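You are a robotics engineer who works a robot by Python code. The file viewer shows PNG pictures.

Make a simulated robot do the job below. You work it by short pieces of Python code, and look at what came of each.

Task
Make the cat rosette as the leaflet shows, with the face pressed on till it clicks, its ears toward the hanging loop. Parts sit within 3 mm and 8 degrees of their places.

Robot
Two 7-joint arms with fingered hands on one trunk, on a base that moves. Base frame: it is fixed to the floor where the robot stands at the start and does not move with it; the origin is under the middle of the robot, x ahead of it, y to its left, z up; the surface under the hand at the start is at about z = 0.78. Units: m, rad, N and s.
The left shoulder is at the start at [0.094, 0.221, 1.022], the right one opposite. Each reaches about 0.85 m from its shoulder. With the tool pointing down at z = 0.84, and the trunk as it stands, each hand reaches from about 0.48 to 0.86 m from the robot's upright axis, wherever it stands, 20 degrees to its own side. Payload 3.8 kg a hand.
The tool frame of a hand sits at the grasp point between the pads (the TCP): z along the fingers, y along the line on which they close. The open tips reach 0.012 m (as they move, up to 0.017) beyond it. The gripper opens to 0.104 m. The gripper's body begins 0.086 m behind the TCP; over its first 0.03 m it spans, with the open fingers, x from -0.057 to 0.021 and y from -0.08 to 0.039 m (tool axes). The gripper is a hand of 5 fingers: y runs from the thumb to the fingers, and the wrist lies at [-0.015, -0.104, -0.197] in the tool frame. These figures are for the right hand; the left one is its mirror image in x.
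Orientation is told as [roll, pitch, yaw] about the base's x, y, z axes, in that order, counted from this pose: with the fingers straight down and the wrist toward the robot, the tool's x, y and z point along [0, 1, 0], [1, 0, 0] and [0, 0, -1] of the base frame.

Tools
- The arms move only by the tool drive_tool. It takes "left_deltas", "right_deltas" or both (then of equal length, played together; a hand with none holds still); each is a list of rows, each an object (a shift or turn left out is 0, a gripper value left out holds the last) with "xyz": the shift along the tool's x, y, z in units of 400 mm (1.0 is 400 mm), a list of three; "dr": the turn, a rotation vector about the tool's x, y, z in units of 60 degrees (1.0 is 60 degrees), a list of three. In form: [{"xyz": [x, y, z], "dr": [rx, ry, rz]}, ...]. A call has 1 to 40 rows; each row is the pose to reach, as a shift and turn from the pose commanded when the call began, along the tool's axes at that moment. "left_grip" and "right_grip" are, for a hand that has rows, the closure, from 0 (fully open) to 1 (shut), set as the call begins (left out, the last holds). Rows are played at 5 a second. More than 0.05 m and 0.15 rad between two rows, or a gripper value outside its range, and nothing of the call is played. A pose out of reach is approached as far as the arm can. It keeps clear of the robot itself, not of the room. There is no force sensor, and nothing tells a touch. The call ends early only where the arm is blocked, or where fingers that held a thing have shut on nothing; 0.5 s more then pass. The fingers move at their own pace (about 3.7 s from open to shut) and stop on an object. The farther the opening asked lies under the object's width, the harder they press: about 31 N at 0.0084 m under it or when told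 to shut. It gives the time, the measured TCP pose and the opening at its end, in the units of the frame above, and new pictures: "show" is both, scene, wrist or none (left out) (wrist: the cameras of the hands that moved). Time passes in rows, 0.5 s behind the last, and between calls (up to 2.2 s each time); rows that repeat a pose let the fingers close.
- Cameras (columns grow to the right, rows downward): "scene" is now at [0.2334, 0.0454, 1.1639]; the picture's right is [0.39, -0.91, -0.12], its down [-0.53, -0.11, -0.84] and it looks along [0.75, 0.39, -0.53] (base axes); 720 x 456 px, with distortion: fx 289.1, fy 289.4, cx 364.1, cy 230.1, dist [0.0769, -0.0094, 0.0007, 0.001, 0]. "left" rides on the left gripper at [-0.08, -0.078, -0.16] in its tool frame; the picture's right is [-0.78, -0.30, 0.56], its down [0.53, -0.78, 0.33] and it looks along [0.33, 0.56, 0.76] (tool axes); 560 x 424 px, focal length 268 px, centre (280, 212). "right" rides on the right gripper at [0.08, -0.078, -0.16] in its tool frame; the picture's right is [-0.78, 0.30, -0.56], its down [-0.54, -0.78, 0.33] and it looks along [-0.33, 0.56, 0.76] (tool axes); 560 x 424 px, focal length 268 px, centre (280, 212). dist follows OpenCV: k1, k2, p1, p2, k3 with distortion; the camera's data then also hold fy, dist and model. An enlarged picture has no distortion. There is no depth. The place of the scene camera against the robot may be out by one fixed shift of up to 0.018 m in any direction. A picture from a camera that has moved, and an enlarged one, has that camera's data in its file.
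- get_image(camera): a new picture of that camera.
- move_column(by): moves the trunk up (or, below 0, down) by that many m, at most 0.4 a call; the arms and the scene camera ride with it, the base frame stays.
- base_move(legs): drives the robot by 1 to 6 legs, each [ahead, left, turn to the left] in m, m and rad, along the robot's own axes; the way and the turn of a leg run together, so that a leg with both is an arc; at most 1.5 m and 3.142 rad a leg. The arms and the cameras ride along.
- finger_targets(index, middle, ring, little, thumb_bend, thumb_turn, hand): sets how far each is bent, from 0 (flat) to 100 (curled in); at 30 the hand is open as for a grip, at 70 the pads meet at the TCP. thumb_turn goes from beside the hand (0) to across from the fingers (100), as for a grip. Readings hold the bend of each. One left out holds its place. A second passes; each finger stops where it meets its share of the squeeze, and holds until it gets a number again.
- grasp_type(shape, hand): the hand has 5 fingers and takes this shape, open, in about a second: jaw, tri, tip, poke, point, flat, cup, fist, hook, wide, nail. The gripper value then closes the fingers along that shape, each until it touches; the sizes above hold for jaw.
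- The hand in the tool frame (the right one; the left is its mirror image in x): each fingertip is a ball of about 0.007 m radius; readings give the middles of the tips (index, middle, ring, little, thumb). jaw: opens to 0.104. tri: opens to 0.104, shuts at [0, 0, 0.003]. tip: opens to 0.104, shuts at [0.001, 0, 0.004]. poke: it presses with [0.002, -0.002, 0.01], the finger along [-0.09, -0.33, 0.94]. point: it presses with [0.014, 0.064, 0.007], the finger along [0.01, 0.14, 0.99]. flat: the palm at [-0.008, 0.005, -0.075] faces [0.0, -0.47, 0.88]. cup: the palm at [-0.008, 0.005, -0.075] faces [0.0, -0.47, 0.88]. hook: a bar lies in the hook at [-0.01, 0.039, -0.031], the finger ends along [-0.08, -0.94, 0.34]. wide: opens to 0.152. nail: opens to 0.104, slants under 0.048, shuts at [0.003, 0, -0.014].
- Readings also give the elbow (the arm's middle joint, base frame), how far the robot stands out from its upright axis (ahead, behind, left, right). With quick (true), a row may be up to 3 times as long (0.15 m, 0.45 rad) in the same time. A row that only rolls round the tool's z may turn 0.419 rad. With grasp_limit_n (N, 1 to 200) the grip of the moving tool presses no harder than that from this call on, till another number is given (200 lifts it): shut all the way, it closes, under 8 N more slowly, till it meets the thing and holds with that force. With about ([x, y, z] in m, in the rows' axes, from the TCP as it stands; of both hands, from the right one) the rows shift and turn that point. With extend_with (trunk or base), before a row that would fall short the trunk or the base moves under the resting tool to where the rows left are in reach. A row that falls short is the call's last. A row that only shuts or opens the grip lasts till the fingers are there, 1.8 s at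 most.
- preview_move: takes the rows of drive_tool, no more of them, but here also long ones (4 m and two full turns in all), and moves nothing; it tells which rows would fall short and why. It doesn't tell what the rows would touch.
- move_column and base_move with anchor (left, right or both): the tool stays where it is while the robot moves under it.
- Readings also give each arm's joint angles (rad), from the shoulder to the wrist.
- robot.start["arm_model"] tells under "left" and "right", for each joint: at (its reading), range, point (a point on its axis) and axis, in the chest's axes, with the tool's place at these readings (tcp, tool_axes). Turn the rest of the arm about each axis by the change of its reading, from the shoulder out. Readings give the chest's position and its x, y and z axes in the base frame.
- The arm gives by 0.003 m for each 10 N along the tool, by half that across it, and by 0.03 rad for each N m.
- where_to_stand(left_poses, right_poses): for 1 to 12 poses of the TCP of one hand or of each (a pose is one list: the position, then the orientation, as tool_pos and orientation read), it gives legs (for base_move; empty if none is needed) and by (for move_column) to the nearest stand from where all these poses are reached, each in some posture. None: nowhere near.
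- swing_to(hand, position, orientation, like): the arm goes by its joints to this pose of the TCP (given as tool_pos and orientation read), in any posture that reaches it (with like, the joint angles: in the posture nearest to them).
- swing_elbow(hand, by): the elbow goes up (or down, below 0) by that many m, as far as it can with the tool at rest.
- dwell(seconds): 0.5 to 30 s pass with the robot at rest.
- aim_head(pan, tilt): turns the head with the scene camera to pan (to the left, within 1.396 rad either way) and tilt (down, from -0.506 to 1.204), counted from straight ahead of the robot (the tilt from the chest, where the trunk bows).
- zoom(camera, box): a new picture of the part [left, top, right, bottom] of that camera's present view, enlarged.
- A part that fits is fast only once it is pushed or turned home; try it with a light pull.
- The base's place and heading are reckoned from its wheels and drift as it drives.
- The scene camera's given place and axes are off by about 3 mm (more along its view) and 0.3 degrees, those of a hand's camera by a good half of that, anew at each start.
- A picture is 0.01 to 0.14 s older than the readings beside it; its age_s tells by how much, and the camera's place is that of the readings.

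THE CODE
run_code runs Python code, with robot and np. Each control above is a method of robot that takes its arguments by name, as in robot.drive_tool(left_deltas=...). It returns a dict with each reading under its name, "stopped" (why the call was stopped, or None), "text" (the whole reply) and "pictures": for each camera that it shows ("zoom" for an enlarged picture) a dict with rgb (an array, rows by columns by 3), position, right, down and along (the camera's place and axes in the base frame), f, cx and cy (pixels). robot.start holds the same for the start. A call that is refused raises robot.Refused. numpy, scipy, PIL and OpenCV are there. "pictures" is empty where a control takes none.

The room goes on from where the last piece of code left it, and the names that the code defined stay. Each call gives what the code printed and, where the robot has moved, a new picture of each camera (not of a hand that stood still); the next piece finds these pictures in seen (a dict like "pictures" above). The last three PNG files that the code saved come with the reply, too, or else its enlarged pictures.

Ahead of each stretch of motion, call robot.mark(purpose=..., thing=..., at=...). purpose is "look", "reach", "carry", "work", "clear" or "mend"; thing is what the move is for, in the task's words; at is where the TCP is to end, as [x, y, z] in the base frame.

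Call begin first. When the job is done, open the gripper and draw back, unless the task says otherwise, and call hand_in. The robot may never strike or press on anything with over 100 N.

Request:
begin()

```text
The code runs in /workdir/runs/start0.
time_s: 0.0
left_tool_pos: [0.397, 0.2955, 1.007]
left_orientation: [0.0, 0.0, -0.001]
left_width: 0.1035
left_shape: jaw
left_bend: [30.0, 30.0, 30.0, 30.0, 30.0, 97.0]
left_fingertips: [[-0.0062, 0.0574, 0.0033], [0.0105, 0.0593, 0.0045], [0.0282, 0.0598, 0.0002], [0.0423, 0.0572, -0.0192], [0.0007, -0.0589, 0.0016]]
left_joint angles: [0.937, 1.18, 0.227, 2.393, 1.445, -1.998, 0.749]
left_elbow: [0.1802, 0.4954, 0.9568]
right_tool_pos: [0.5246, -0.0126, 1.1003]
right_orientation: [0.001, -0.001, 0.0]
right_width: 0.1038
right_shape: jaw
right_bend: [30.0, 30.0, 30.0, 30.0, 30.0, 97.0]
right_fingertips: [[0.0059, 0.0576, 0.0024], [-0.0109, 0.0586, 0.0041], [-0.0277, 0.0596, -0.0006], [-0.0429, 0.0571, -0.0185], [0.0002, -0.0588, 0.0022]]
right_joint angles: [2.131, 0.332, -1.037, 1.63, -1.941, 1.967, -2.018]
right_elbow: [0.3621, -0.2927, 1.1111]
trunk travel left (down, up): [-0.117, 0.339]
robot x, y, heading: [-0.0029, 0.0022, 0.003]
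stands out: [0.601, 0.316, 0.572, 0.366]
chest position: [0.0569, -0.0002, 1.0336]
chest axes: [[0.9552, 0.0, -0.2959], [0.0, 1.0, -0.0001], [0.2959, 0.0001, 0.9552]]
head pan, tilt: [0.422, 0.283]
at 0 s; pictures: scene, right, left
```

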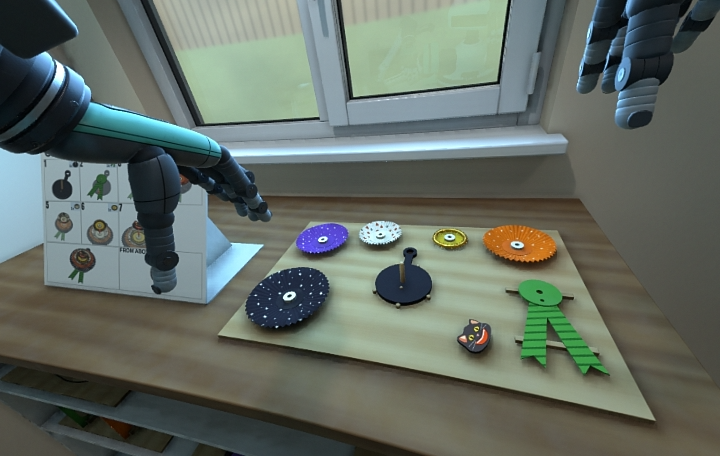

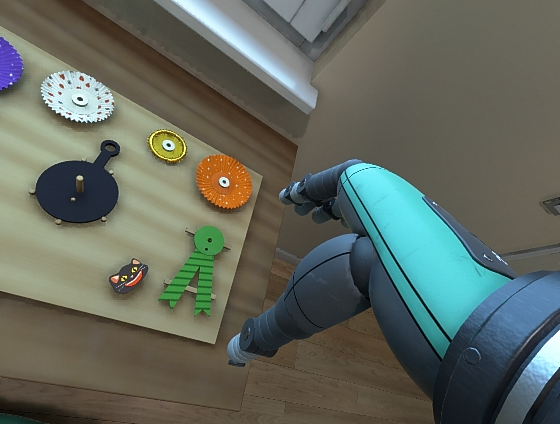

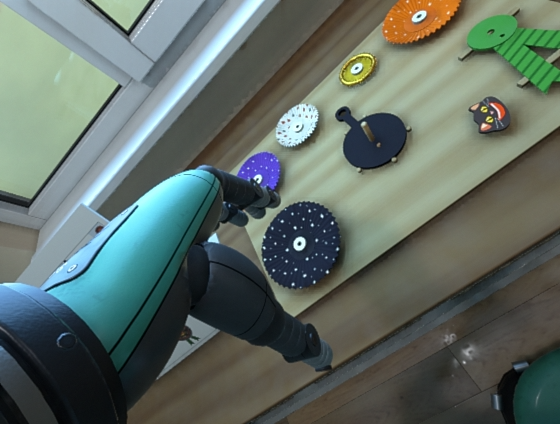

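```python
print(robot.start.keys())
print(robot.start['text'])
print(robot.start['arm_model'])
r=robot.zoom(camera='scene',box=[30,140,230,310])
print(r['text'])
r=robot.zoom(camera='scene',box=[350,210,470,320])
r=robot.zoom(camera='scene',box=[440,260,630,390])
```

```text
dict_keys(['stopped', 'text', 'time_s', 'left_tool_pos', 'left_orientation', 'left_width', 'left_shape', 'left_bend', 'left_fingertips', 'left_joint angles', 'left_elbow', 'right_tool_pos', 'right_orientation', 'right_width', 'right_shape', 'right_bend', 'right_fingertips', 'right_joint angles', 'right_elbow', 'trunk travel left (down, up)', 'robot x, y, heading', 'stands out', 'chest position', 'chest axes', 'head pan, tilt', 'pictures', 'arm_model'])
time_s: 0.0
left_tool_pos: [0.397, 0.2955, 1.007]
left_orientation: [0.0, 0.0, -0.001]
left_width: 0.1035
left_shape: jaw
left_bend: [30.0, 30.0, 30.0, 30.0, 30.0, 97.0]
left_fingertips: [[-0.0062, 0.0574, 0.0033], [0.0105, 0.0593, 0.0045], [0.0282, 0.0598, 0.0002], [0.0423, 0.0572, -0.0192], [0.0007, -0.0589, 0.0016]]
left_joint angles: [0.937, 1.18, 0.227, 2.393, 1.445, -1.998, 0.749]
left_elbow: [0.1802, 0.4954, 0.9568]
right_tool_pos: [0.5246, -0.0126, 1.1003]
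right_orientation: [0.001, -0.001, 0.0]
right_width: 0.1038
right_shape: jaw
right_bend: [30.0, 30.0, 30.0, 30.0, 30.0, 97.0]
right_fingertips: [[0.0059, 0.0576, 0.0024], [-0.0109, 0.0586, 0.0041], [-0.0277, 0.0596, -0.0006], [-0.0429, 0.0571, -0.0185], [0.0002, -0.0588, 0.0022]]
right_joint angles: [2.131, 0.332, -1.037, 1.63, -1.941, 1.967, -2.018]
right_elbow: [0.3621, -0.2927, 1.1111]
trunk travel left (down, up): [-0.117, 0.339]
robot x, y, heading: [-0.0029, 0.0022, 0.003]
stands out: [0.601, 0.316, 0.572, 0.366]
chest position: [0.0569, -0.0002, 1.0336]
chest axes: [[0.9552, 0.0, -0.2959], [0.0, 1.0, -0.0001], [0.2959, 0.0001, 0.9552]]
head pan, tilt: [0.422, 0.283]
{'left': {'at': [0.93654, 1.17949, 0.22777, 2.39285, 1.44601, -1.99893, 0.74787], 'range': [[-1.15192, 2.96706], [-0.40143, 2.56563], [-2.56563, 2.56563], [0.03491, 2.51327], [-2.86234, 2.86234], [-2.00713, 2.00713], [-3.00197, 3.00197]], 'point': [[0.0396, 0.152, 0.0002], [0.0396, 0.221, 0.0002], [0.0665, 0.302, -0.0196], [0.1414, 0.4935, -0.0389], [0.1621, 0.4491, 0.0585], [0.1739, 0.3111, 0.2334], [0.2185, 0.3111, 0.2012]], 'axis': [[0.0, -1.0, -0.0001], [0.5923, -0.0001, 0.8057], [-0.3072, -0.9245, 0.2258], [0.8593, -0.3715, -0.3516], [-0.0532, 0.6187, -0.7838], [-0.3977, -0.7331, -0.5517], [-0.8112, 0.0, 0.5848]], 'slides': [False, False, False, False, False, False, False], 'tcp': [0.3321, 0.2961, 0.0758], 'tool_axes': [[0.0, 1.0, 0.0], [0.9552, 0.0, 0.2959], [0.2959, 0.0, -0.9552]]}, 'right': {'at': [2.13017, 0.33214, -1.03742, 1.63014, -1.94063, 1.96664, -2.01795], 'range': [[-1.15192, 2.96706], [-0.40143, 2.56563], [-2.56563, 2.56563], [0.03491, 2.51327], [-2.86234, 2.86234], [-2.00713, 2.00713], [-3.00197, 3.00197]], 'point': [[0.0396, -0.1522, 0.0002], [0.0396, -0.2212, 0.0002], [0.1098, -0.2498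, 0.0441], [0.2726, -0.2923, 0.1639], [0.2879, -0.2132, 0.2374], [0.2701, -0.0277, 0.3598], [0.3147, -0.0277, 0.3277]], 'axis': [[0.0, -1.0, -0.0001], [0.5309, 0.0001, -0.8474], [0.8011, -0.3261, 0.5019], [-0.5977, -0.4807, 0.6416], [-0.0795, 0.8319, 0.5492], [-0.5278, 0.4322, -0.7312], [0.8109, 0.0003, -0.5852]], 'slides': [False, False, False, False, False, False, False], 'tcp': [0.4282, -0.0126, 0.2023], 'tool_axes': [[-0.0003, 1.0, 0.0001], [0.9554, 0.0003, 0.2954], [0.2954, 0.0001, -0.9554]]}}
2.74 times; it has an f, cx and cy of its own
at 0 s; pictures: 002_zoom.png, 003_zoom.png, 004_zoom.png
```

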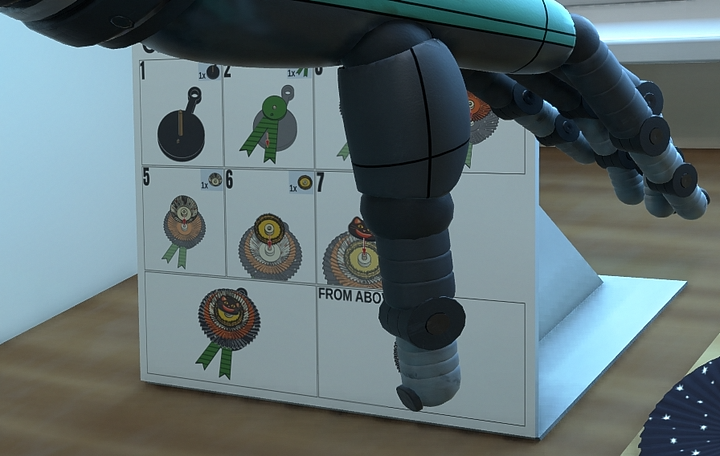

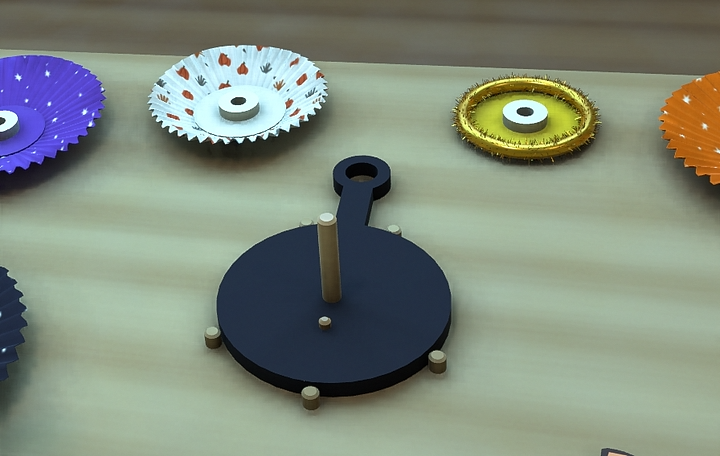

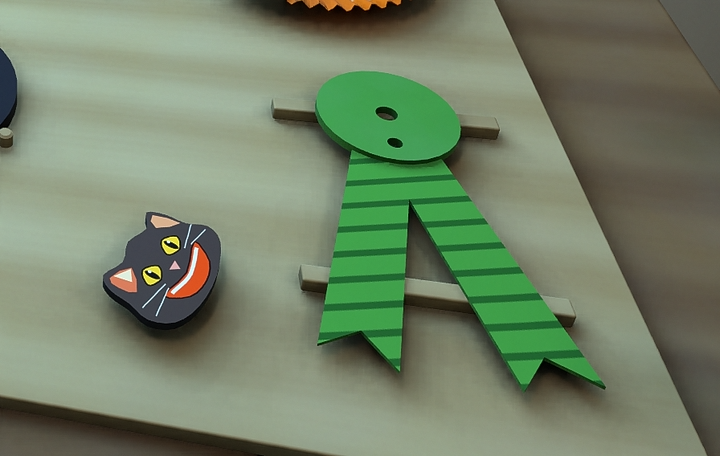

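```python
import cv2
from PIL import Image
r=robot.zoom(camera='scene',box=[35,150,135,215])
print({k:v for k,v in r['pictures']['zoom'].items() if k!='rgb'})
print({k:v for k,v in robot.start['pictures']['scene'].items() if k!='rgb'})
r=robot.zoom(camera='scene',box=[35,195,155,295])
r=robot.zoom(camera='scene',box=[235,210,345,340])
```

```text
{'position': array([0.2334, 0.0454, 1.1639]), 'right': array([ 0.3908, -0.9125, -0.121 ]), 'down': array([-0.5277, -0.1144, -0.8417]), 'along': array([ 0.7542,  0.3928, -0.5262]), 'f': 2111.6, 'cx': 2283.5, 'cy': 560.7, 'age_s': 0.018}
{'position': array([0.2334, 0.0454, 1.1639]), 'right': array([ 0.3908, -0.9125, -0.121 ]), 'down': array([-0.5277, -0.1144, -0.8417]), 'along': array([ 0.7542,  0.3928, -0.5262]), 'f': 289.1, 'cx': 364.1, 'cy': 230.1, 'fy': 289.4, 'dist': array([ 0.0769, -0.0094,  0.0007,  0.001 ,  0.    ]), 'model': 'radial', 'age_s': 0.018}
at 0 s; pictures: 005_zoom.png, 006_zoom.png, 007_zoom.png
```

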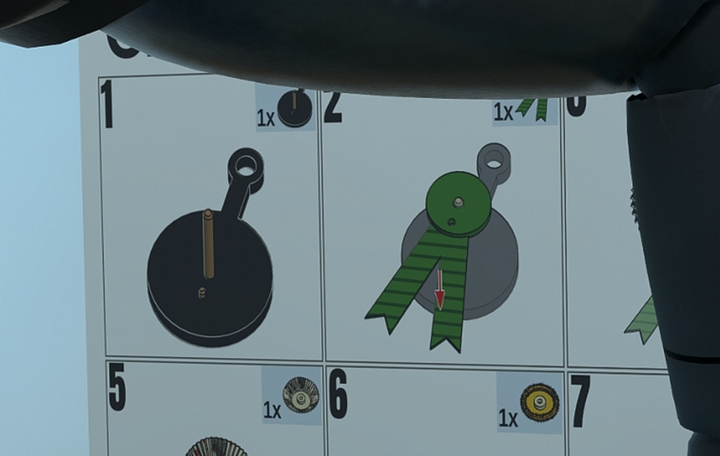

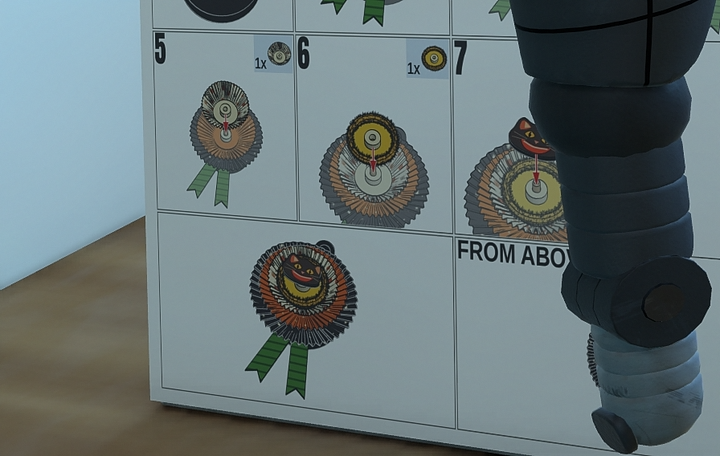

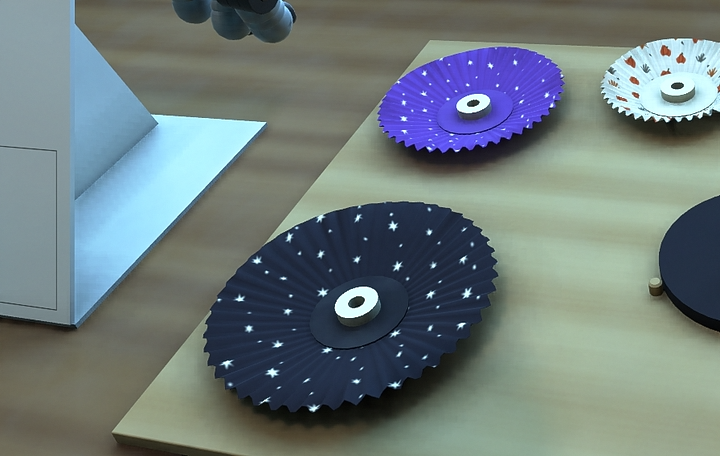

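```python
Z={}
def zoom(name,cam,box,save=True):
    r=robot.zoom(camera=cam,box=[float(b) for b in box])
    p=r['pictures']['zoom']; Z[name]=p
    return p
def ray(p,u,v):
    if 'dist' in p and p.get('dist') is not None:
        K=np.array([[p['f'],0,p['cx']],[0,p.get('fy',p['f']),p['cy']],[0,0,1]])
        x,y=cv2.undistortPoints(np.array([[[u,v]]],float),K,np.array(p['dist']))[0,0]
    else:
        x=(u-p['cx'])/p['f']; y=(v-p['cy'])/p['f']
    d=np.array(p['right'])*x+np.array(p['down'])*y+np.array(p['along'])
    return np.array(p['position']),d/np.linalg.norm(d)
def onz(p,u,v,z):
    o,d=ray(p,u,v); return o+d*(z-o[2])/d[2]
def proj(p,X):
    X=np.atleast_2d(X)-np.array(p['position'])
    c=np.stack([X@p['right'],X@p['down'],X@p['along']],1)
    if 'dist' in p and p.get('dist') is not None:
        K=np.array([[p['f'],0,p['cx']],[0,p.get('fy',p['f']),p['cy']],[0,0,1]])
        return cv2.projectPoints(c,np.zeros(3),np.zeros(3),K,np.array(p['dist']))[0][:,0,:]
    return np.stack([p['cx']+p['f']*c[:,0]/c[:,2],p['cy']+p['f']*c[:,1]/c[:,2]],1)
def tri(obs):
    A=np.zeros((3,3));b=np.zeros(3);rs=[]
    for p,u,v in obs:
        o,d=ray(p,u,v);M=np.eye(3)-np.outer(d,d);A+=M;b+=M@o;rs.append((o,M))
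    X=np.linalg.solve(A,b)
    return X,[round(float(np.linalg.norm(M@(X-o)))*1000,2) for o,M in rs]
np.set_printoptions(precision=4,suppress=True)
zoom('s_base','scene',[365,240,445,315])
zoom('r_base','right',[20,130,140,235])
zoom('l_base','left',[320,95,425,180])
```

```text
at 0 s; pictures: 008_zoom.png, 009_zoom.png, 010_zoom.png
```

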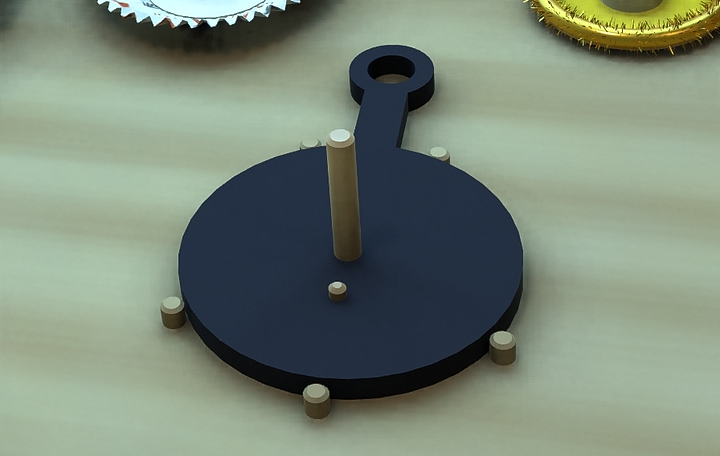

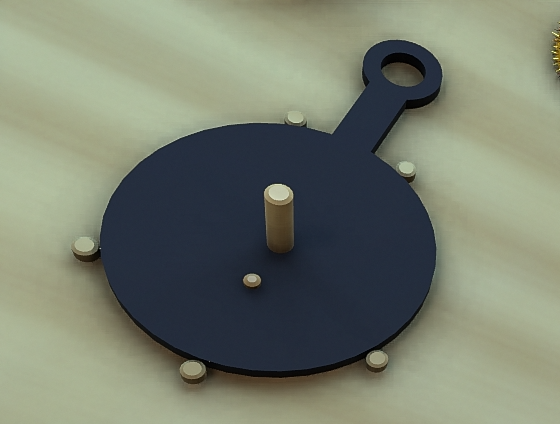

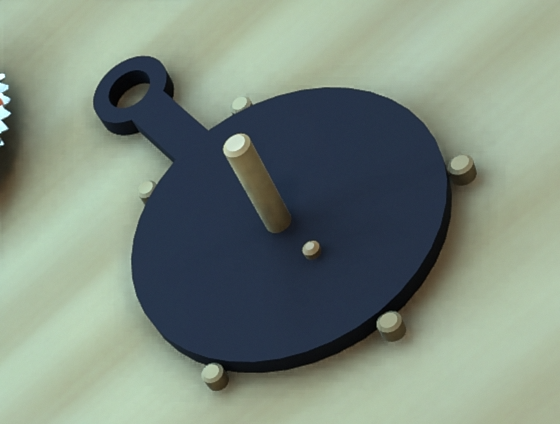

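```python
S,Rr,L=Z['s_base'],Z['r_base'],Z['l_base']
F={'peg':[(339.5,135),(278.5,191.5),(235.5,144)],
'pin':[(337,285.5),(251.5,279),(310.5,246.5)],
'loop':[(391.5,67),(402.5,69.5),(129,88)],
'p1':[(171,302.5),(83.5,244.5),(212.5,371)],
'p2':[(315.5,391),(192,368),(389,320)],
'p3':[(502.5,338),(376.5,357),(460.5,163)],
'p4':[(438.5,151.5),(406.5,167.5),(240.5,102.5)]}
for k,v in F.items():
    print(k,tri([(Rr,*v[1]),(L,*v[2])]),tri([(S,*v[0]),(Rr,*v[1]),(L,*v[2])]))
for p in (S,Rr,L): print(p['position'],p['f'])
zoom('s_rib','scene',[495,270,615,380])
zoom('r_rib','right',[145,220,245,320])
zoom('l_rib','left',[450,0,560,95])
```

```text
peg (array([0.6093, 0.1834, 0.8349]), [2.61, 2.61]) (array([0.6082, 0.1813, 0.8406]), [4.79, 2.68, 4.69])
pin (array([0.5906, 0.1806, 0.7955]), [2.5, 2.5]) (array([0.5901, 0.1787, 0.8004]), [4.45, 2.73, 4.2])
loop (array([0.6981, 0.1952, 0.7926]), [2.18, 2.18]) (array([0.696 , 0.1927, 0.7988]), [5.33, 2.52, 4.6])
p1 (array([0.5752, 0.226 , 0.791 ]), [2.69, 2.69]) (array([0.5744, 0.2239, 0.7965]), [3.72, 2.54, 4.26])
p2 (array([0.5546, 0.1757, 0.7911]), [2.61, 2.61]) (array([0.5546, 0.174 , 0.7953]), [4.08, 2.85, 3.97])
p3 (array([0.5879, 0.1329, 0.7911]), [2.71, 2.71]) (array([0.5879, 0.131 , 0.795 ]), [4.94, 3.38, 4.16])
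p4 (array([0.6616, 0.1694, 0.7908]), [2.49, 2.49]) (array([0.6603, 0.1674, 0.7962]), [4.99, 2.86, 4.43])
[0.2334 0.0454 1.1639] 1774.4
[0.4488 0.0676 1.26  ] 1082.5
[0.3177 0.2155 1.1666] 1337.2
at 0 s; pictures: 011_zoom.png, 012_zoom.png, 013_zoom.png
```

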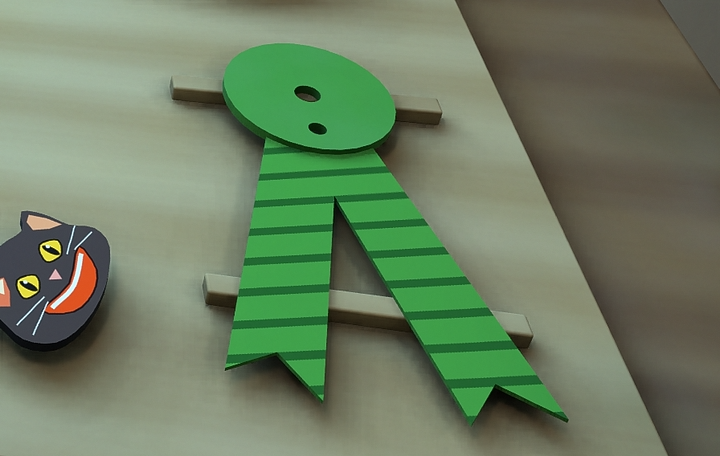

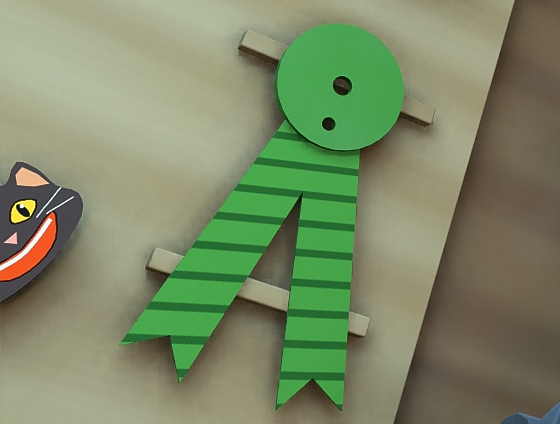

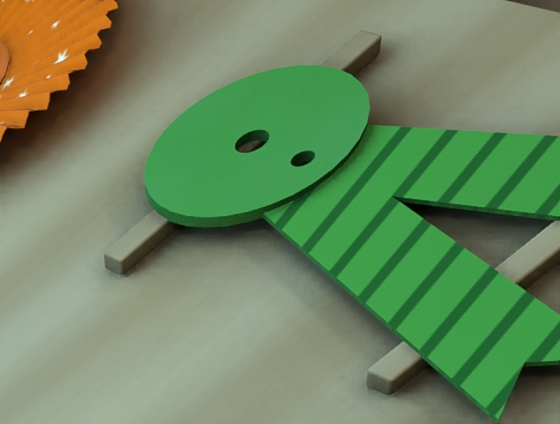

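```python
zoom('s_cat','scene',[440,310,510,362])
zoom('r_cat','right',[95,248,160,303])
zoom('l_cat','left',[455,88,525,143])
```

```text
at 0 s; pictures: 014_zoom.png, 015_zoom.png, 016_zoom.png
```

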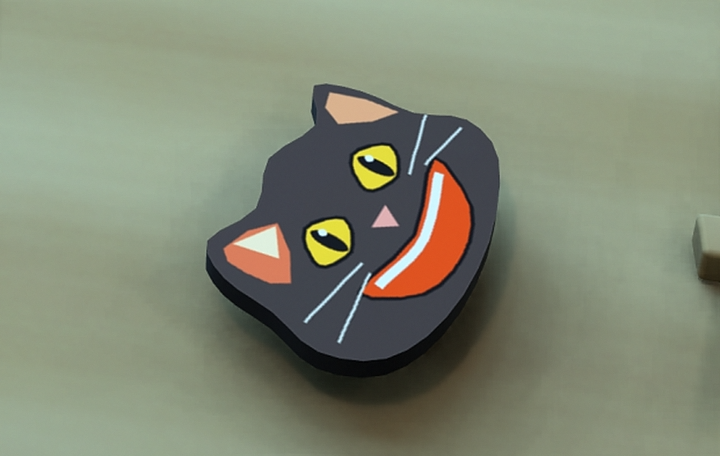

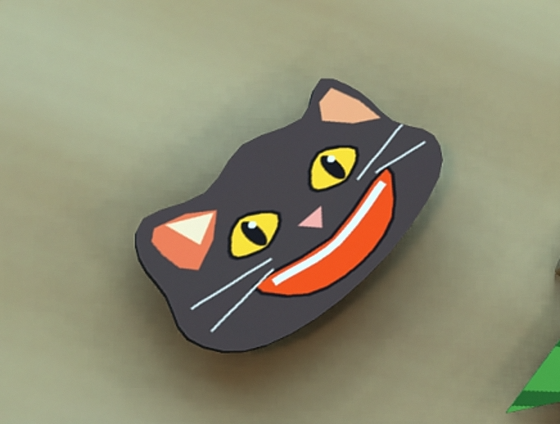

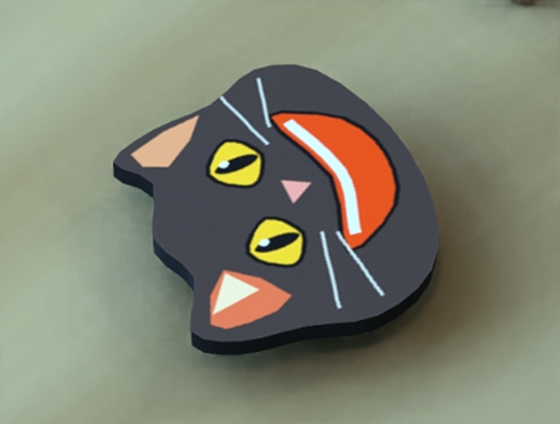

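```python
zoom('s_blk','scene',[235,258,345,335])
zoom('l_blk','left',[245,192,360,298])
zoom('s_org','scene',[475,215,570,272])
```

```text
at 0 s; pictures: 017_zoom.png, 018_zoom.png, 019_zoom.png
```

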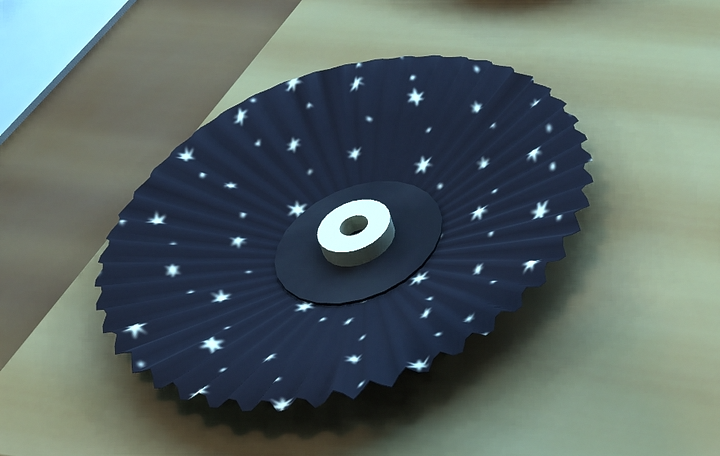

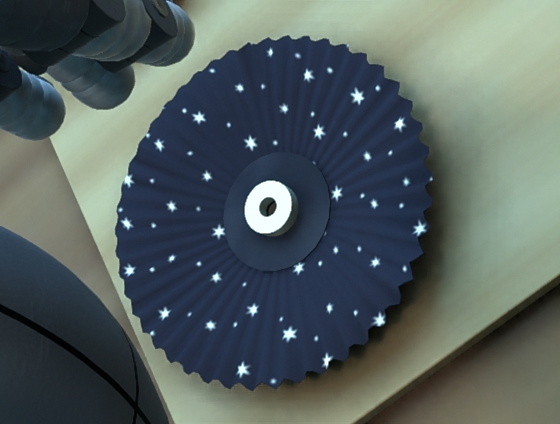

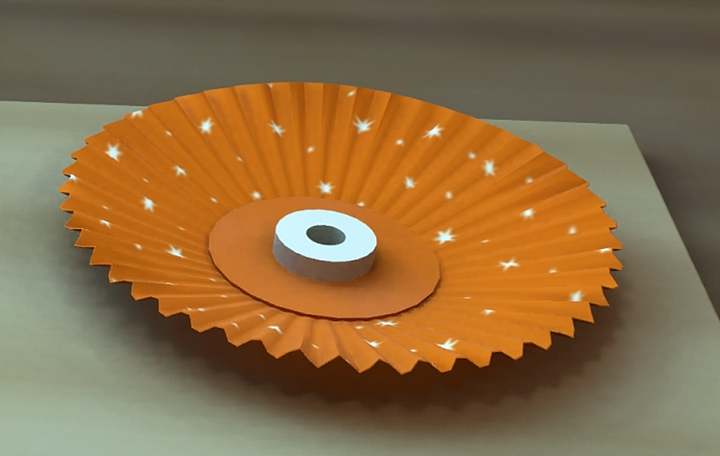

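```python
zoom('r_org','right',[182,148,267,216])
zoom('l_org','left',[375,0,470,60])
zoom('s_gld','scene',[420,220,480,258])
```

```text
at 0 s; pictures: 020_zoom.png, 021_zoom.png, 022_zoom.png
```

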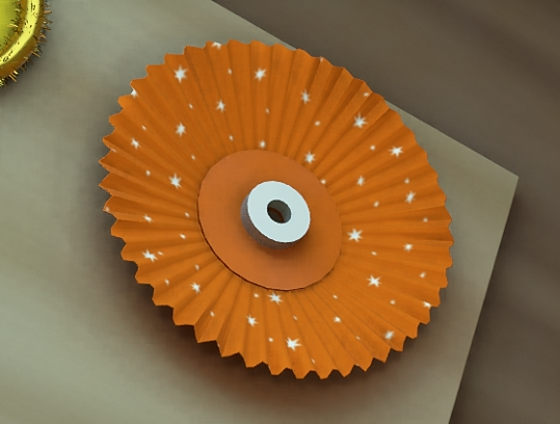

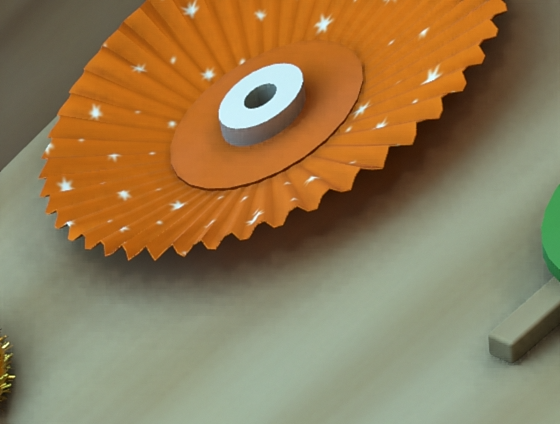

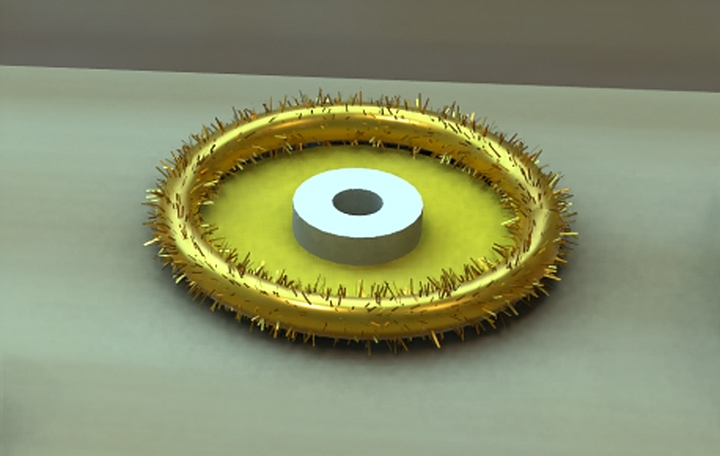

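```python
zoom('r_gld','right',[135,120,200,172])
zoom('l_gld','left',[325,44,390,94])
zoom('s_wht','scene',[348,212,412,254])
```

```text
at 0 s; pictures: 023_zoom.png, 024_zoom.png, 025_zoom.png
```

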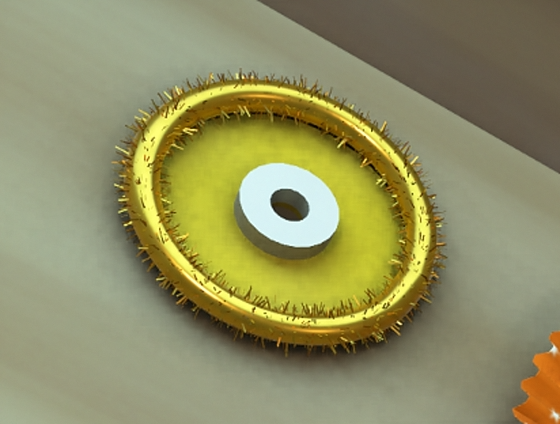

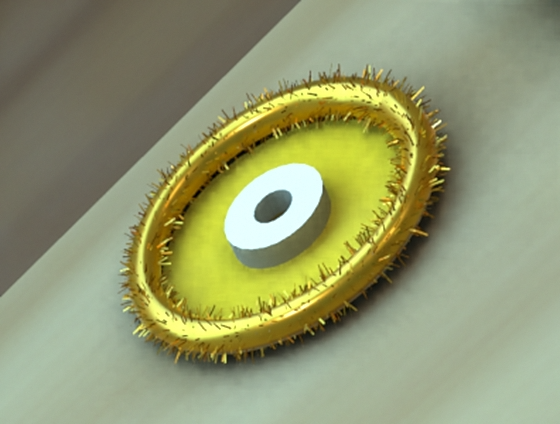

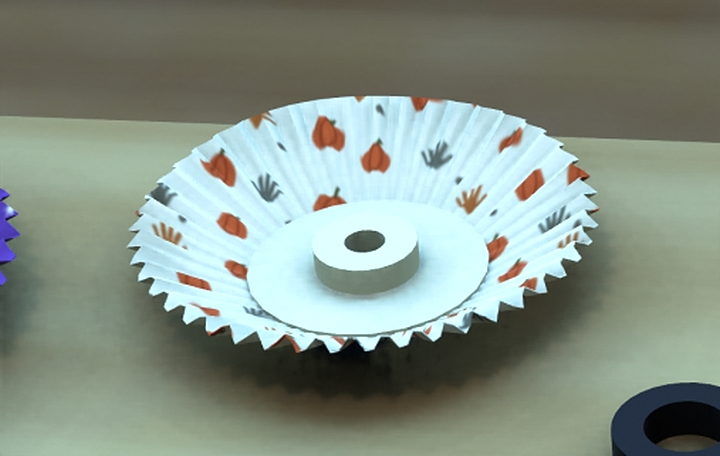

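```python
zoom('r_wht','right',[32,62,122,132])
zoom('l_wht','left',[262,98,334,153])
zoom('l_leaf','left',[130,280,250,370])
```

```text
at 0 s; pictures: 026_zoom.png, 027_zoom.png, 028_zoom.png
```

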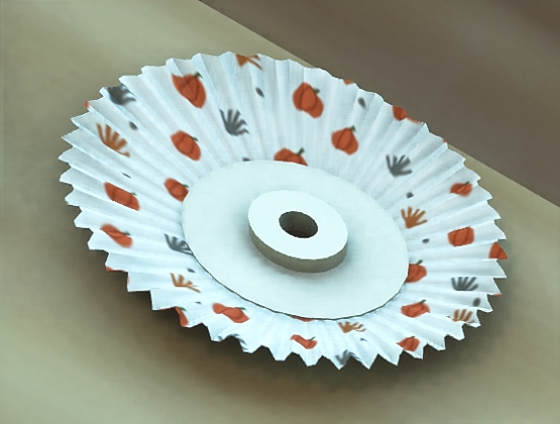

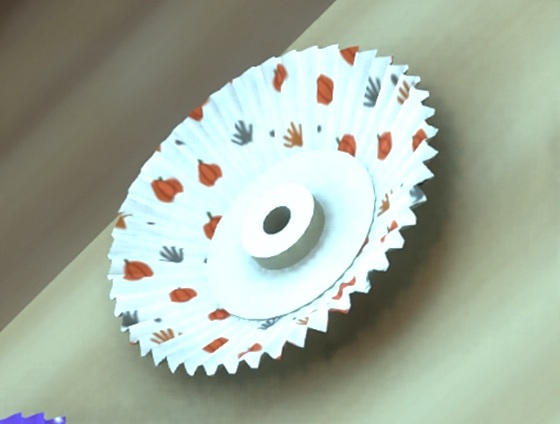

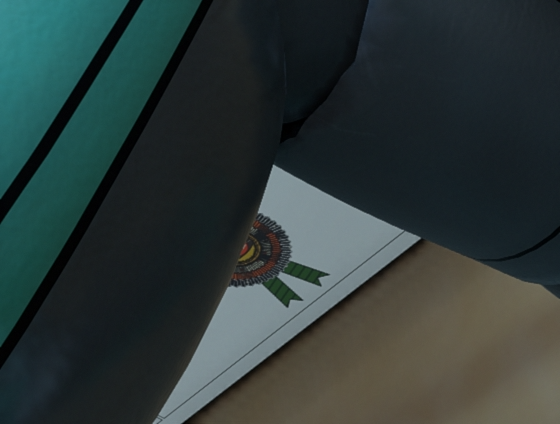

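```python
from scipy.optimize import least_squares
from scipy.spatial.transform import Rotation as Rot
OBS=[]
def add(pt,name,u,v): OBS.append((pt,name,u,v))
for k,v in F.items():
    for n,uv in zip(('s_base','r_base','l_base'),v): add(k,n,*uv)
def add3(pt,suf,s=None,r=None,l=None):
    for c,uv in zip('srl',(s,r,l)):
        if uv is not None: add(pt,c+'_'+suf,*uv)
add3('rib_c','rib',(307,93),(342,85),(251.5,141))
add3('rib_k','rib',(317,128),(328.5,123.5),(302,158.5))
add3('rib_v','rib',(335,196),(302,192),(394,198))
add3('rib_t1','rib',(224,367),(119.5,345),(499,419))
add3('rib_t2','rib',(323.5,400),(179.5,382.5))
add3('rib_t3','rib',(471,424),(276,409.5))
add3('rib_t4','rib',(568,418),(341.5,411))
add3('nose','cat',(385.5,219),(312.5,219),(295.5,189))
add3('earL','cat',(275.5,226),(213.5,213),(226,275))
add3('wh1','cat',(461,127),(425,141.5),(258.5,78))
add3('wh4','cat',(339.5,342),(211.5,331),(382.5,295))
add3('blk','blk',(353.5,225),None,(268,207))
add3('org','org',(325.5,235),(278.5,211.5),(260,96))
add3('gld','gld',(357.5,201.5),(289,204.5),(272.5,205.5))
add3('wht','wht',(364.5,240.5),(298,224),(276.5,219.5))
def camcorr(p,c):
    # c: shift (cam axes) + rotvec (cam axes)
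    Rm=np.stack([p['right'],p['down'],p['along']],1)
    U,_,Vt=np.linalg.svd(Rm);Rm=U@Vt
    q=dict(p);q['position']=np.array(p['position'])+Rm@c[:3]
    R2=Rm@Rot.from_rotvec(c[3:6]).as_matrix()
    q['right'],q['down'],q['along']=R2[:,0],R2[:,1],R2[:,2]
    return q
SIG={'s':np.array([.01,.01,.01,.005,.005,.005]),'r':np.array([.0018,.0018,.0025,.003,.003,.003]),'l':np.array([.0018,.0018,.0025,.003,.003,.003])}
def bundle(OBS,extra=None,verbose=True):
    pts=sorted(set(o[0] for o in OBS))
    X0=[]
    for pt in pts:
        ob=[(Z[n],u,v) for k,n,u,v in OBS if k==pt]
        X0.append(tri(ob)[0] if len(ob)>1 else onz(*ob[0],0.79))
    x0=np.r_[np.zeros(18),np.ravel(X0)]
    def res(x):
        C={c:x[6*i:6*i+6] for i,c in enumerate('srl')}
        P=dict(zip(pts,x[18:].reshape(-1,3)))
        cams={n:camcorr(Z[n],C[n[0]]) for n in set(o[1] for o in OBS)}
        out=[]
        for k,n,u,v in OBS:
            out+=list((proj(cams[n],P[k])[0]-[u,v])/1.0)
        for c in 'srl': out+=list(C[c]/SIG[c])
        if extra: out+=list(extra(P))
        return np.array(out)
    s=least_squares(res,x0,x_scale=0.001)
    C={c:s.x[6*i:6*i+6] for i,c in enumerate('srl')}
    P=dict(zip(pts,s.x[18:].reshape(-1,3)))
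    cov=np.linalg.pinv(s.jac.T@s.jac); sd=np.sqrt(np.diag(cov))
    if verbose:
        print('rms',np.sqrt(np.mean(s.fun[:2*len(OBS)]**2)),'max',np.abs(s.fun[:2*len(OBS)]).max())
        for c in C: print(c,C[c])
        for i,k in enumerate(pts): print(k,P[k],sd[18+3*i:21+3*i])
    return C,P
def extra(P):
    zs=np.array([P[k][2] for k in ('p1','p2','p3','p4')])
    zt=np.array([P[k][2] for k in ('rib_t1','rib_t2','rib_t3','rib_t4','rib_v')])
    return np.r_[(zs-zs.mean())/0.0002,(zt-zt.mean())/0.0005]
C,P=bundle(OBS,extra)
```

```text
rms 0.359719980689549 max 1.3108985617185454
s [-0.0023  0.0087  0.0085  0.0009 -0.0025 -0.0021]
r [ 0.0006  0.0025  0.0005  0.0007  0.0012 -0.0014]
l [-0.0024 -0.0006  0.0012 -0.0006  0.001   0.0011]
blk [0.5179 0.37   0.7894] [0.0029 0.0036 0.0063]
earL [0.5239 0.0674 0.7938] [0.0027 0.0018 0.0059]
gld [0.7705 0.1281 0.7897] [0.0059 0.0017 0.0062]
loop [0.6993 0.195  0.7908] [0.0049 0.0018 0.0061]
nose [0.5303 0.0515 0.7941] [0.0027 0.0019 0.0059]
org [0.7723 0.0023 0.7897] [0.006  0.0026 0.0063]
p1 [0.576  0.2261 0.7888] [0.0033 0.0019 0.006 ]
p2 [0.5554 0.1755 0.7888] [0.003  0.0016 0.006 ]
p3 [0.5889 0.1324 0.7888] [0.0034 0.0016 0.006 ]
p4 [0.6627 0.1693 0.7888] [0.0043 0.0017 0.006 ]
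peg [0.61   0.1832 0.8334] [0.0036 0.0017 0.0054]
pin [0.5915 0.1804 0.7934] [0.0035 0.0017 0.006 ]
rib_c [ 0.6435 -0.027   0.7932] [0.0042 0.0028 0.0061]
rib_k [ 0.6255 -0.0295  0.7931] [0.0039 0.0028 0.0061]
rib_t1 [0.514  0.0002 0.7908] [0.0026 0.0024 0.006 ]
rib_t2 [ 0.5111 -0.026   0.7908] [0.0026 0.0027 0.006 ]
rib_t3 [ 0.5163 -0.0636  0.7905] [0.0026 0.0031 0.006 ]
rib_t4 [ 0.526 -0.088  0.791] [0.0027 0.0034 0.006 ]
rib_v [ 0.595  -0.0337  0.7907] [0.0035 0.0028 0.006 ]
wh1 [0.5526 0.0418 0.7941] [0.003  0.002  0.0059]
wh4 [0.5053 0.0556 0.794 ] [0.0025 0.0019 0.0059]
wht [0.747  0.2782 0.7896] [0.0055 0.0025 0.0062]
at 0 s; pictures: none, as the robot has not moved
```

```python
def cc(n): return camcorr(Z[n],C[n[0]])
def ortho(p,cen,half,z,res=0.0002):
    n=int(2*half/res)
    ii,jj=np.meshgrid(np.arange(n),np.arange(n),indexing='ij')
    X=np.stack([cen[0]+half-ii*res,cen[1]+half-jj*res,np.full(ii.shape,z)],-1).reshape(-1,3)
    uv=proj(p,X).reshape(n,n,2).astype(np.float32)
    return cv2.remap(p['rgb'],uv[...,0],uv[...,1],cv2.INTER_LINEAR)
def save(name,im): Image.fromarray(im).save(name)
def dist2(n,a,b,z): 
    p=cc(n); return np.linalg.norm(onz(p,*a,z)-onz(p,*b,z))*1000
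def height(n,top,bot,z):
    p=cc(n);T=onz(p,*top,z)
    zs=np.linspace(z-0.06,z+0.06,1201);uv=proj(p,np.stack([np.full_like(zs,T[0]),np.full_like(zs,T[1]),zs],1))
    i=np.argmin(np.linalg.norm(uv-bot,axis=1));return (z-zs[i])*1000
print('hub d',dist2('s_gld',(293,203),(423,203),P['gld'][2]),'hole',dist2('s_gld',(332,202),(383,202),P['gld'][2]),'hub h',height('s_gld',(358,238),(358,264),P['gld'][2]))
print('gold outer',dist2('s_gld',(162,212),(561,212),P['gld'][2]-0.002),'inner',dist2('s_gld',(200,215),(520,215),P['gld'][2]-0.002))
print('peg d',dist2('s_base',(326,141),(355,139),P['peg'][2]),dist2('r_base',(265,198),(293.5,198),P['peg'][2]),'peg h',height('s_base',(339.5,135),(348,253),P['peg'][2]))
print('base d',dist2('s_base',(179,262),(523,262),0.789),'base h',height('s_base',(350,379),(351,399),0.789),'pin d',dist2('s_base',(328,289),(346,289),0.792),'pin h',height('s_base',(337,285.5),(338,296),P['pin'][2]))
print('stud h',height('s_base',(315.5,391),(317,409),0.7888))
print('rib d',dist2('r_rib',(277,87),(404.5,87),0.793),'hole',dist2('r_rib',(332,85),(352,85),0.793),'key',dist2('r_rib',(322,123.5),(335.5,123.5),0.793),'th',height('l_rib',(205,219),(204,228),0.793))
ims=[ortho(cc(n),P[k],h,P[k][2],res=h/200) for n,k,h in [('r_cat','nose',.04),('s_cat','nose',.04),('l_cat','nose',.04),('l_blk','blk',.08),('r_org','org',.08),('r_wht','wht',.08)]]
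save('o1.png',np.vstack([np.hstack(ims[:3]),np.hstack(ims[3:])]))
save('o2.png',np.hstack([ortho(cc('r_rib'),[0.59,-0.035],.1,0.793,0.0004),ortho(cc('r_base'),[0.63,0.183],.1,0.790,0.0004)]))
```

```text
hub d 22.390773355466052 hole 8.788082077593087 hub h 5.600000000000049
gold outer 68.82783894652424 inner 55.139895552805875
peg d 8.158352837160143 7.924291940998142 peg h 44.69999999999996
base d 100.66398261817699 base h 7.70000000000004 pin d 5.1412139712372324 pin h 4.0999999999999925
stud h 7.000000000000006
rib d 57.28955053356965 hole 8.994825648051982 key 5.912293144230203 th 3.7000000000000366
at 0 s; pictures: o1.png, o2.png
```

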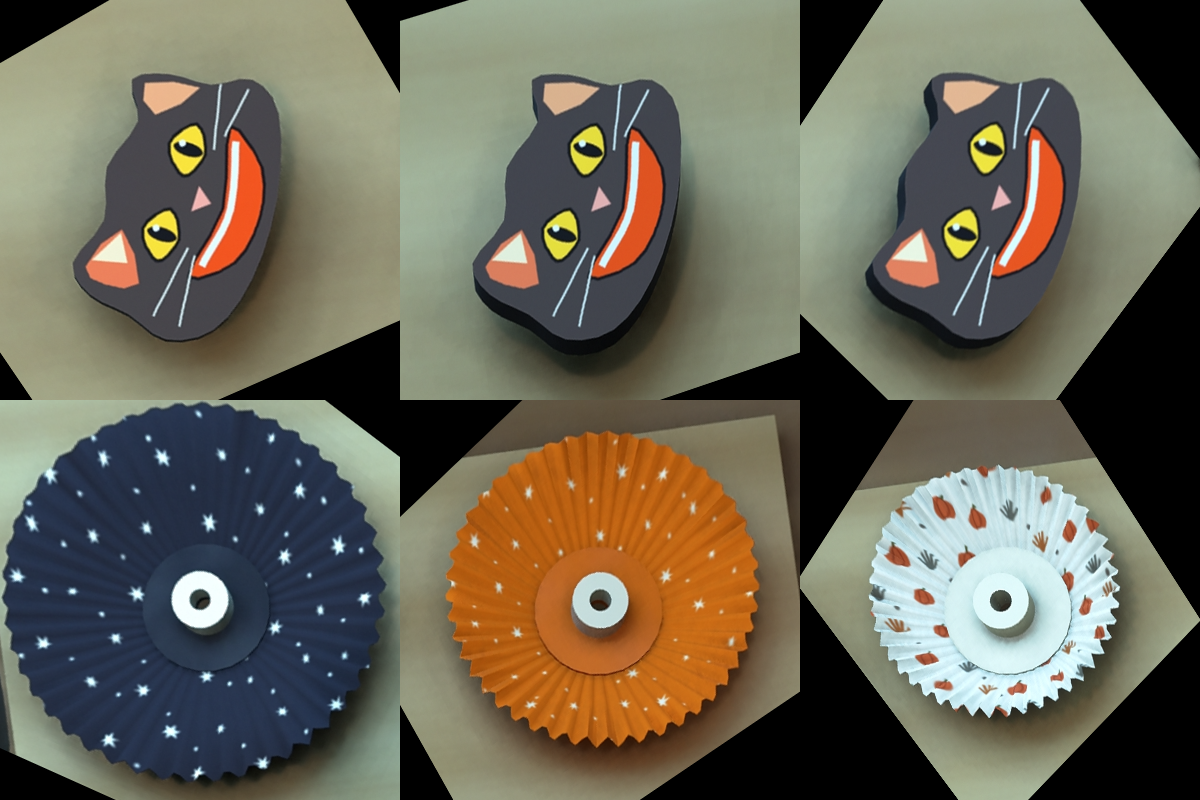

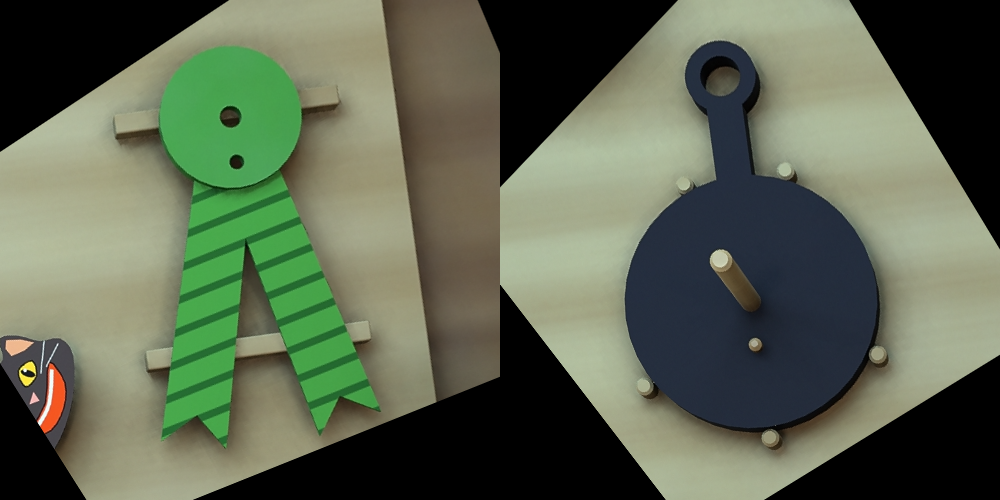

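```python
sc=camcorr(robot.start['pictures']['scene'],C['s'])
print(onz(sc,207,304,0.778),onz(sc,44,285,0.778))
robot.mark(purpose='look',thing='leaflet',at=[0.397,0.2955,1.007])
r=robot.aim_head(pan=1.25,tilt=0.55)
print(r['text'])
```

```text
[0.4651 0.5241 0.778 ] [0.4072 0.9482 0.778 ]
time_s: 1.6
left_tool_pos: [0.397, 0.2955, 1.007]
left_orientation: [0.0, 0.0, -0.001]
left_width: 0.1035
left_shape: jaw
left_bend: [30.0, 30.0, 30.0, 30.0, 30.0, 97.0]
left_fingertips: [[-0.0062, 0.0574, 0.0033], [0.0105, 0.0593, 0.0045], [0.0282, 0.0598, 0.0002], [0.0423, 0.0572, -0.0192], [0.0007, -0.0589, 0.0016]]
left_joint angles: [0.937, 1.18, 0.227, 2.393, 1.445, -1.998, 0.749]
left_elbow: [0.1802, 0.4954, 0.9568]
right_tool_pos: [0.5246, -0.0126, 1.1003]
right_orientation: [0.001, -0.001, 0.0]
right_width: 0.1038
right_shape: jaw
right_bend: [30.0, 30.0, 30.0, 30.0, 30.0, 97.0]
right_fingertips: [[0.0059, 0.0576, 0.0024], [-0.0109, 0.0586, 0.0041], [-0.0277, 0.0596, -0.0006], [-0.0429, 0.0571, -0.0185], [0.0002, -0.0588, 0.0022]]
right_joint angles: [2.131, 0.332, -1.037, 1.63, -1.941, 1.967, -2.018]
right_elbow: [0.3621, -0.2927, 1.1111]
trunk travel left (down, up): [-0.117, 0.339]
robot x, y, heading: [-0.0029, 0.0022, 0.003]
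stands out: [0.601, 0.316, 0.572, 0.366]
chest position: [0.0568, -0.0002, 1.0336]
chest axes: [[0.9552, 0.0, -0.2959], [0.0, 1.0, -0.0001], [0.2959, 0.0001, 0.9552]]
head pan, tilt: [1.25, 0.55]
at 2 s; pictures: scene
```

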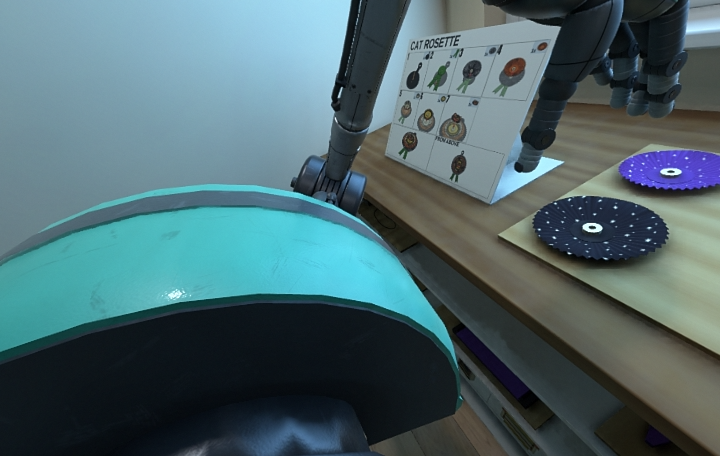

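```python
zoom('leaf1','scene',[445,30,560,105])
zoom('leaf2','scene',[390,92,490,150])
zoom('leaf3','scene',[385,125,500,195])
print({k:v for k,v in seen['scene'].items() if k!='rgb'})
```

```text
{'position': array([0.1601, 0.0999, 1.1564]), 'right': array([ 0.9063, -0.3159, -0.2807]), 'down': array([-0.4099, -0.4953, -0.7659]), 'along': array([ 0.1029,  0.8092, -0.5784]), 'f': 289.1, 'cx': 364.1, 'cy': 230.1, 'fy': 289.4, 'dist': array([ 0.0769, -0.0094,  0.0007,  0.001 ,  0.    ]), 'model': 'radial', 'age_s': 0.036}
at 2 s; pictures: 031_zoom.png, 032_zoom.png, 033_zoom.png
```

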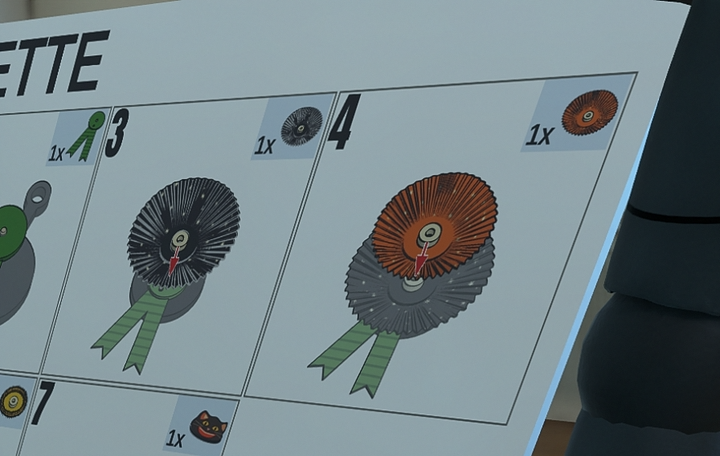

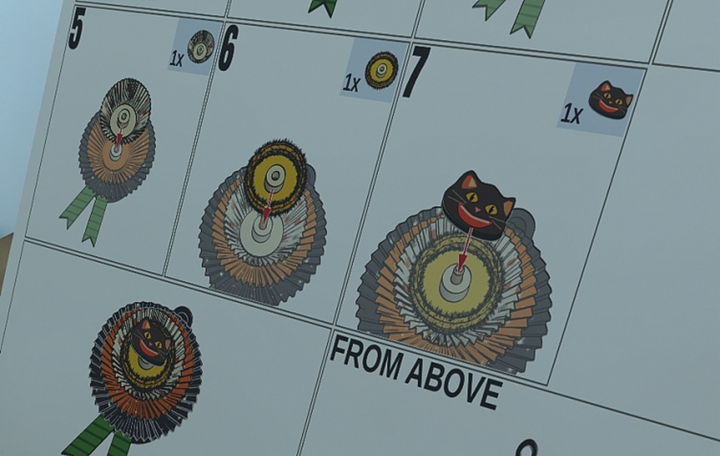

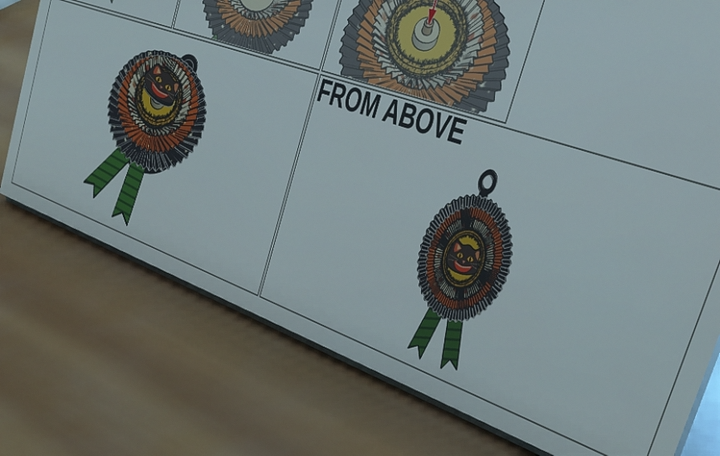

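```python
zoom('s2_blk','scene',[520,185,680,275])
zoom('s2_fing','scene',[500,20,700,180])
```

```text
at 2 s; pictures: 034_zoom.png, 035_zoom.png
```

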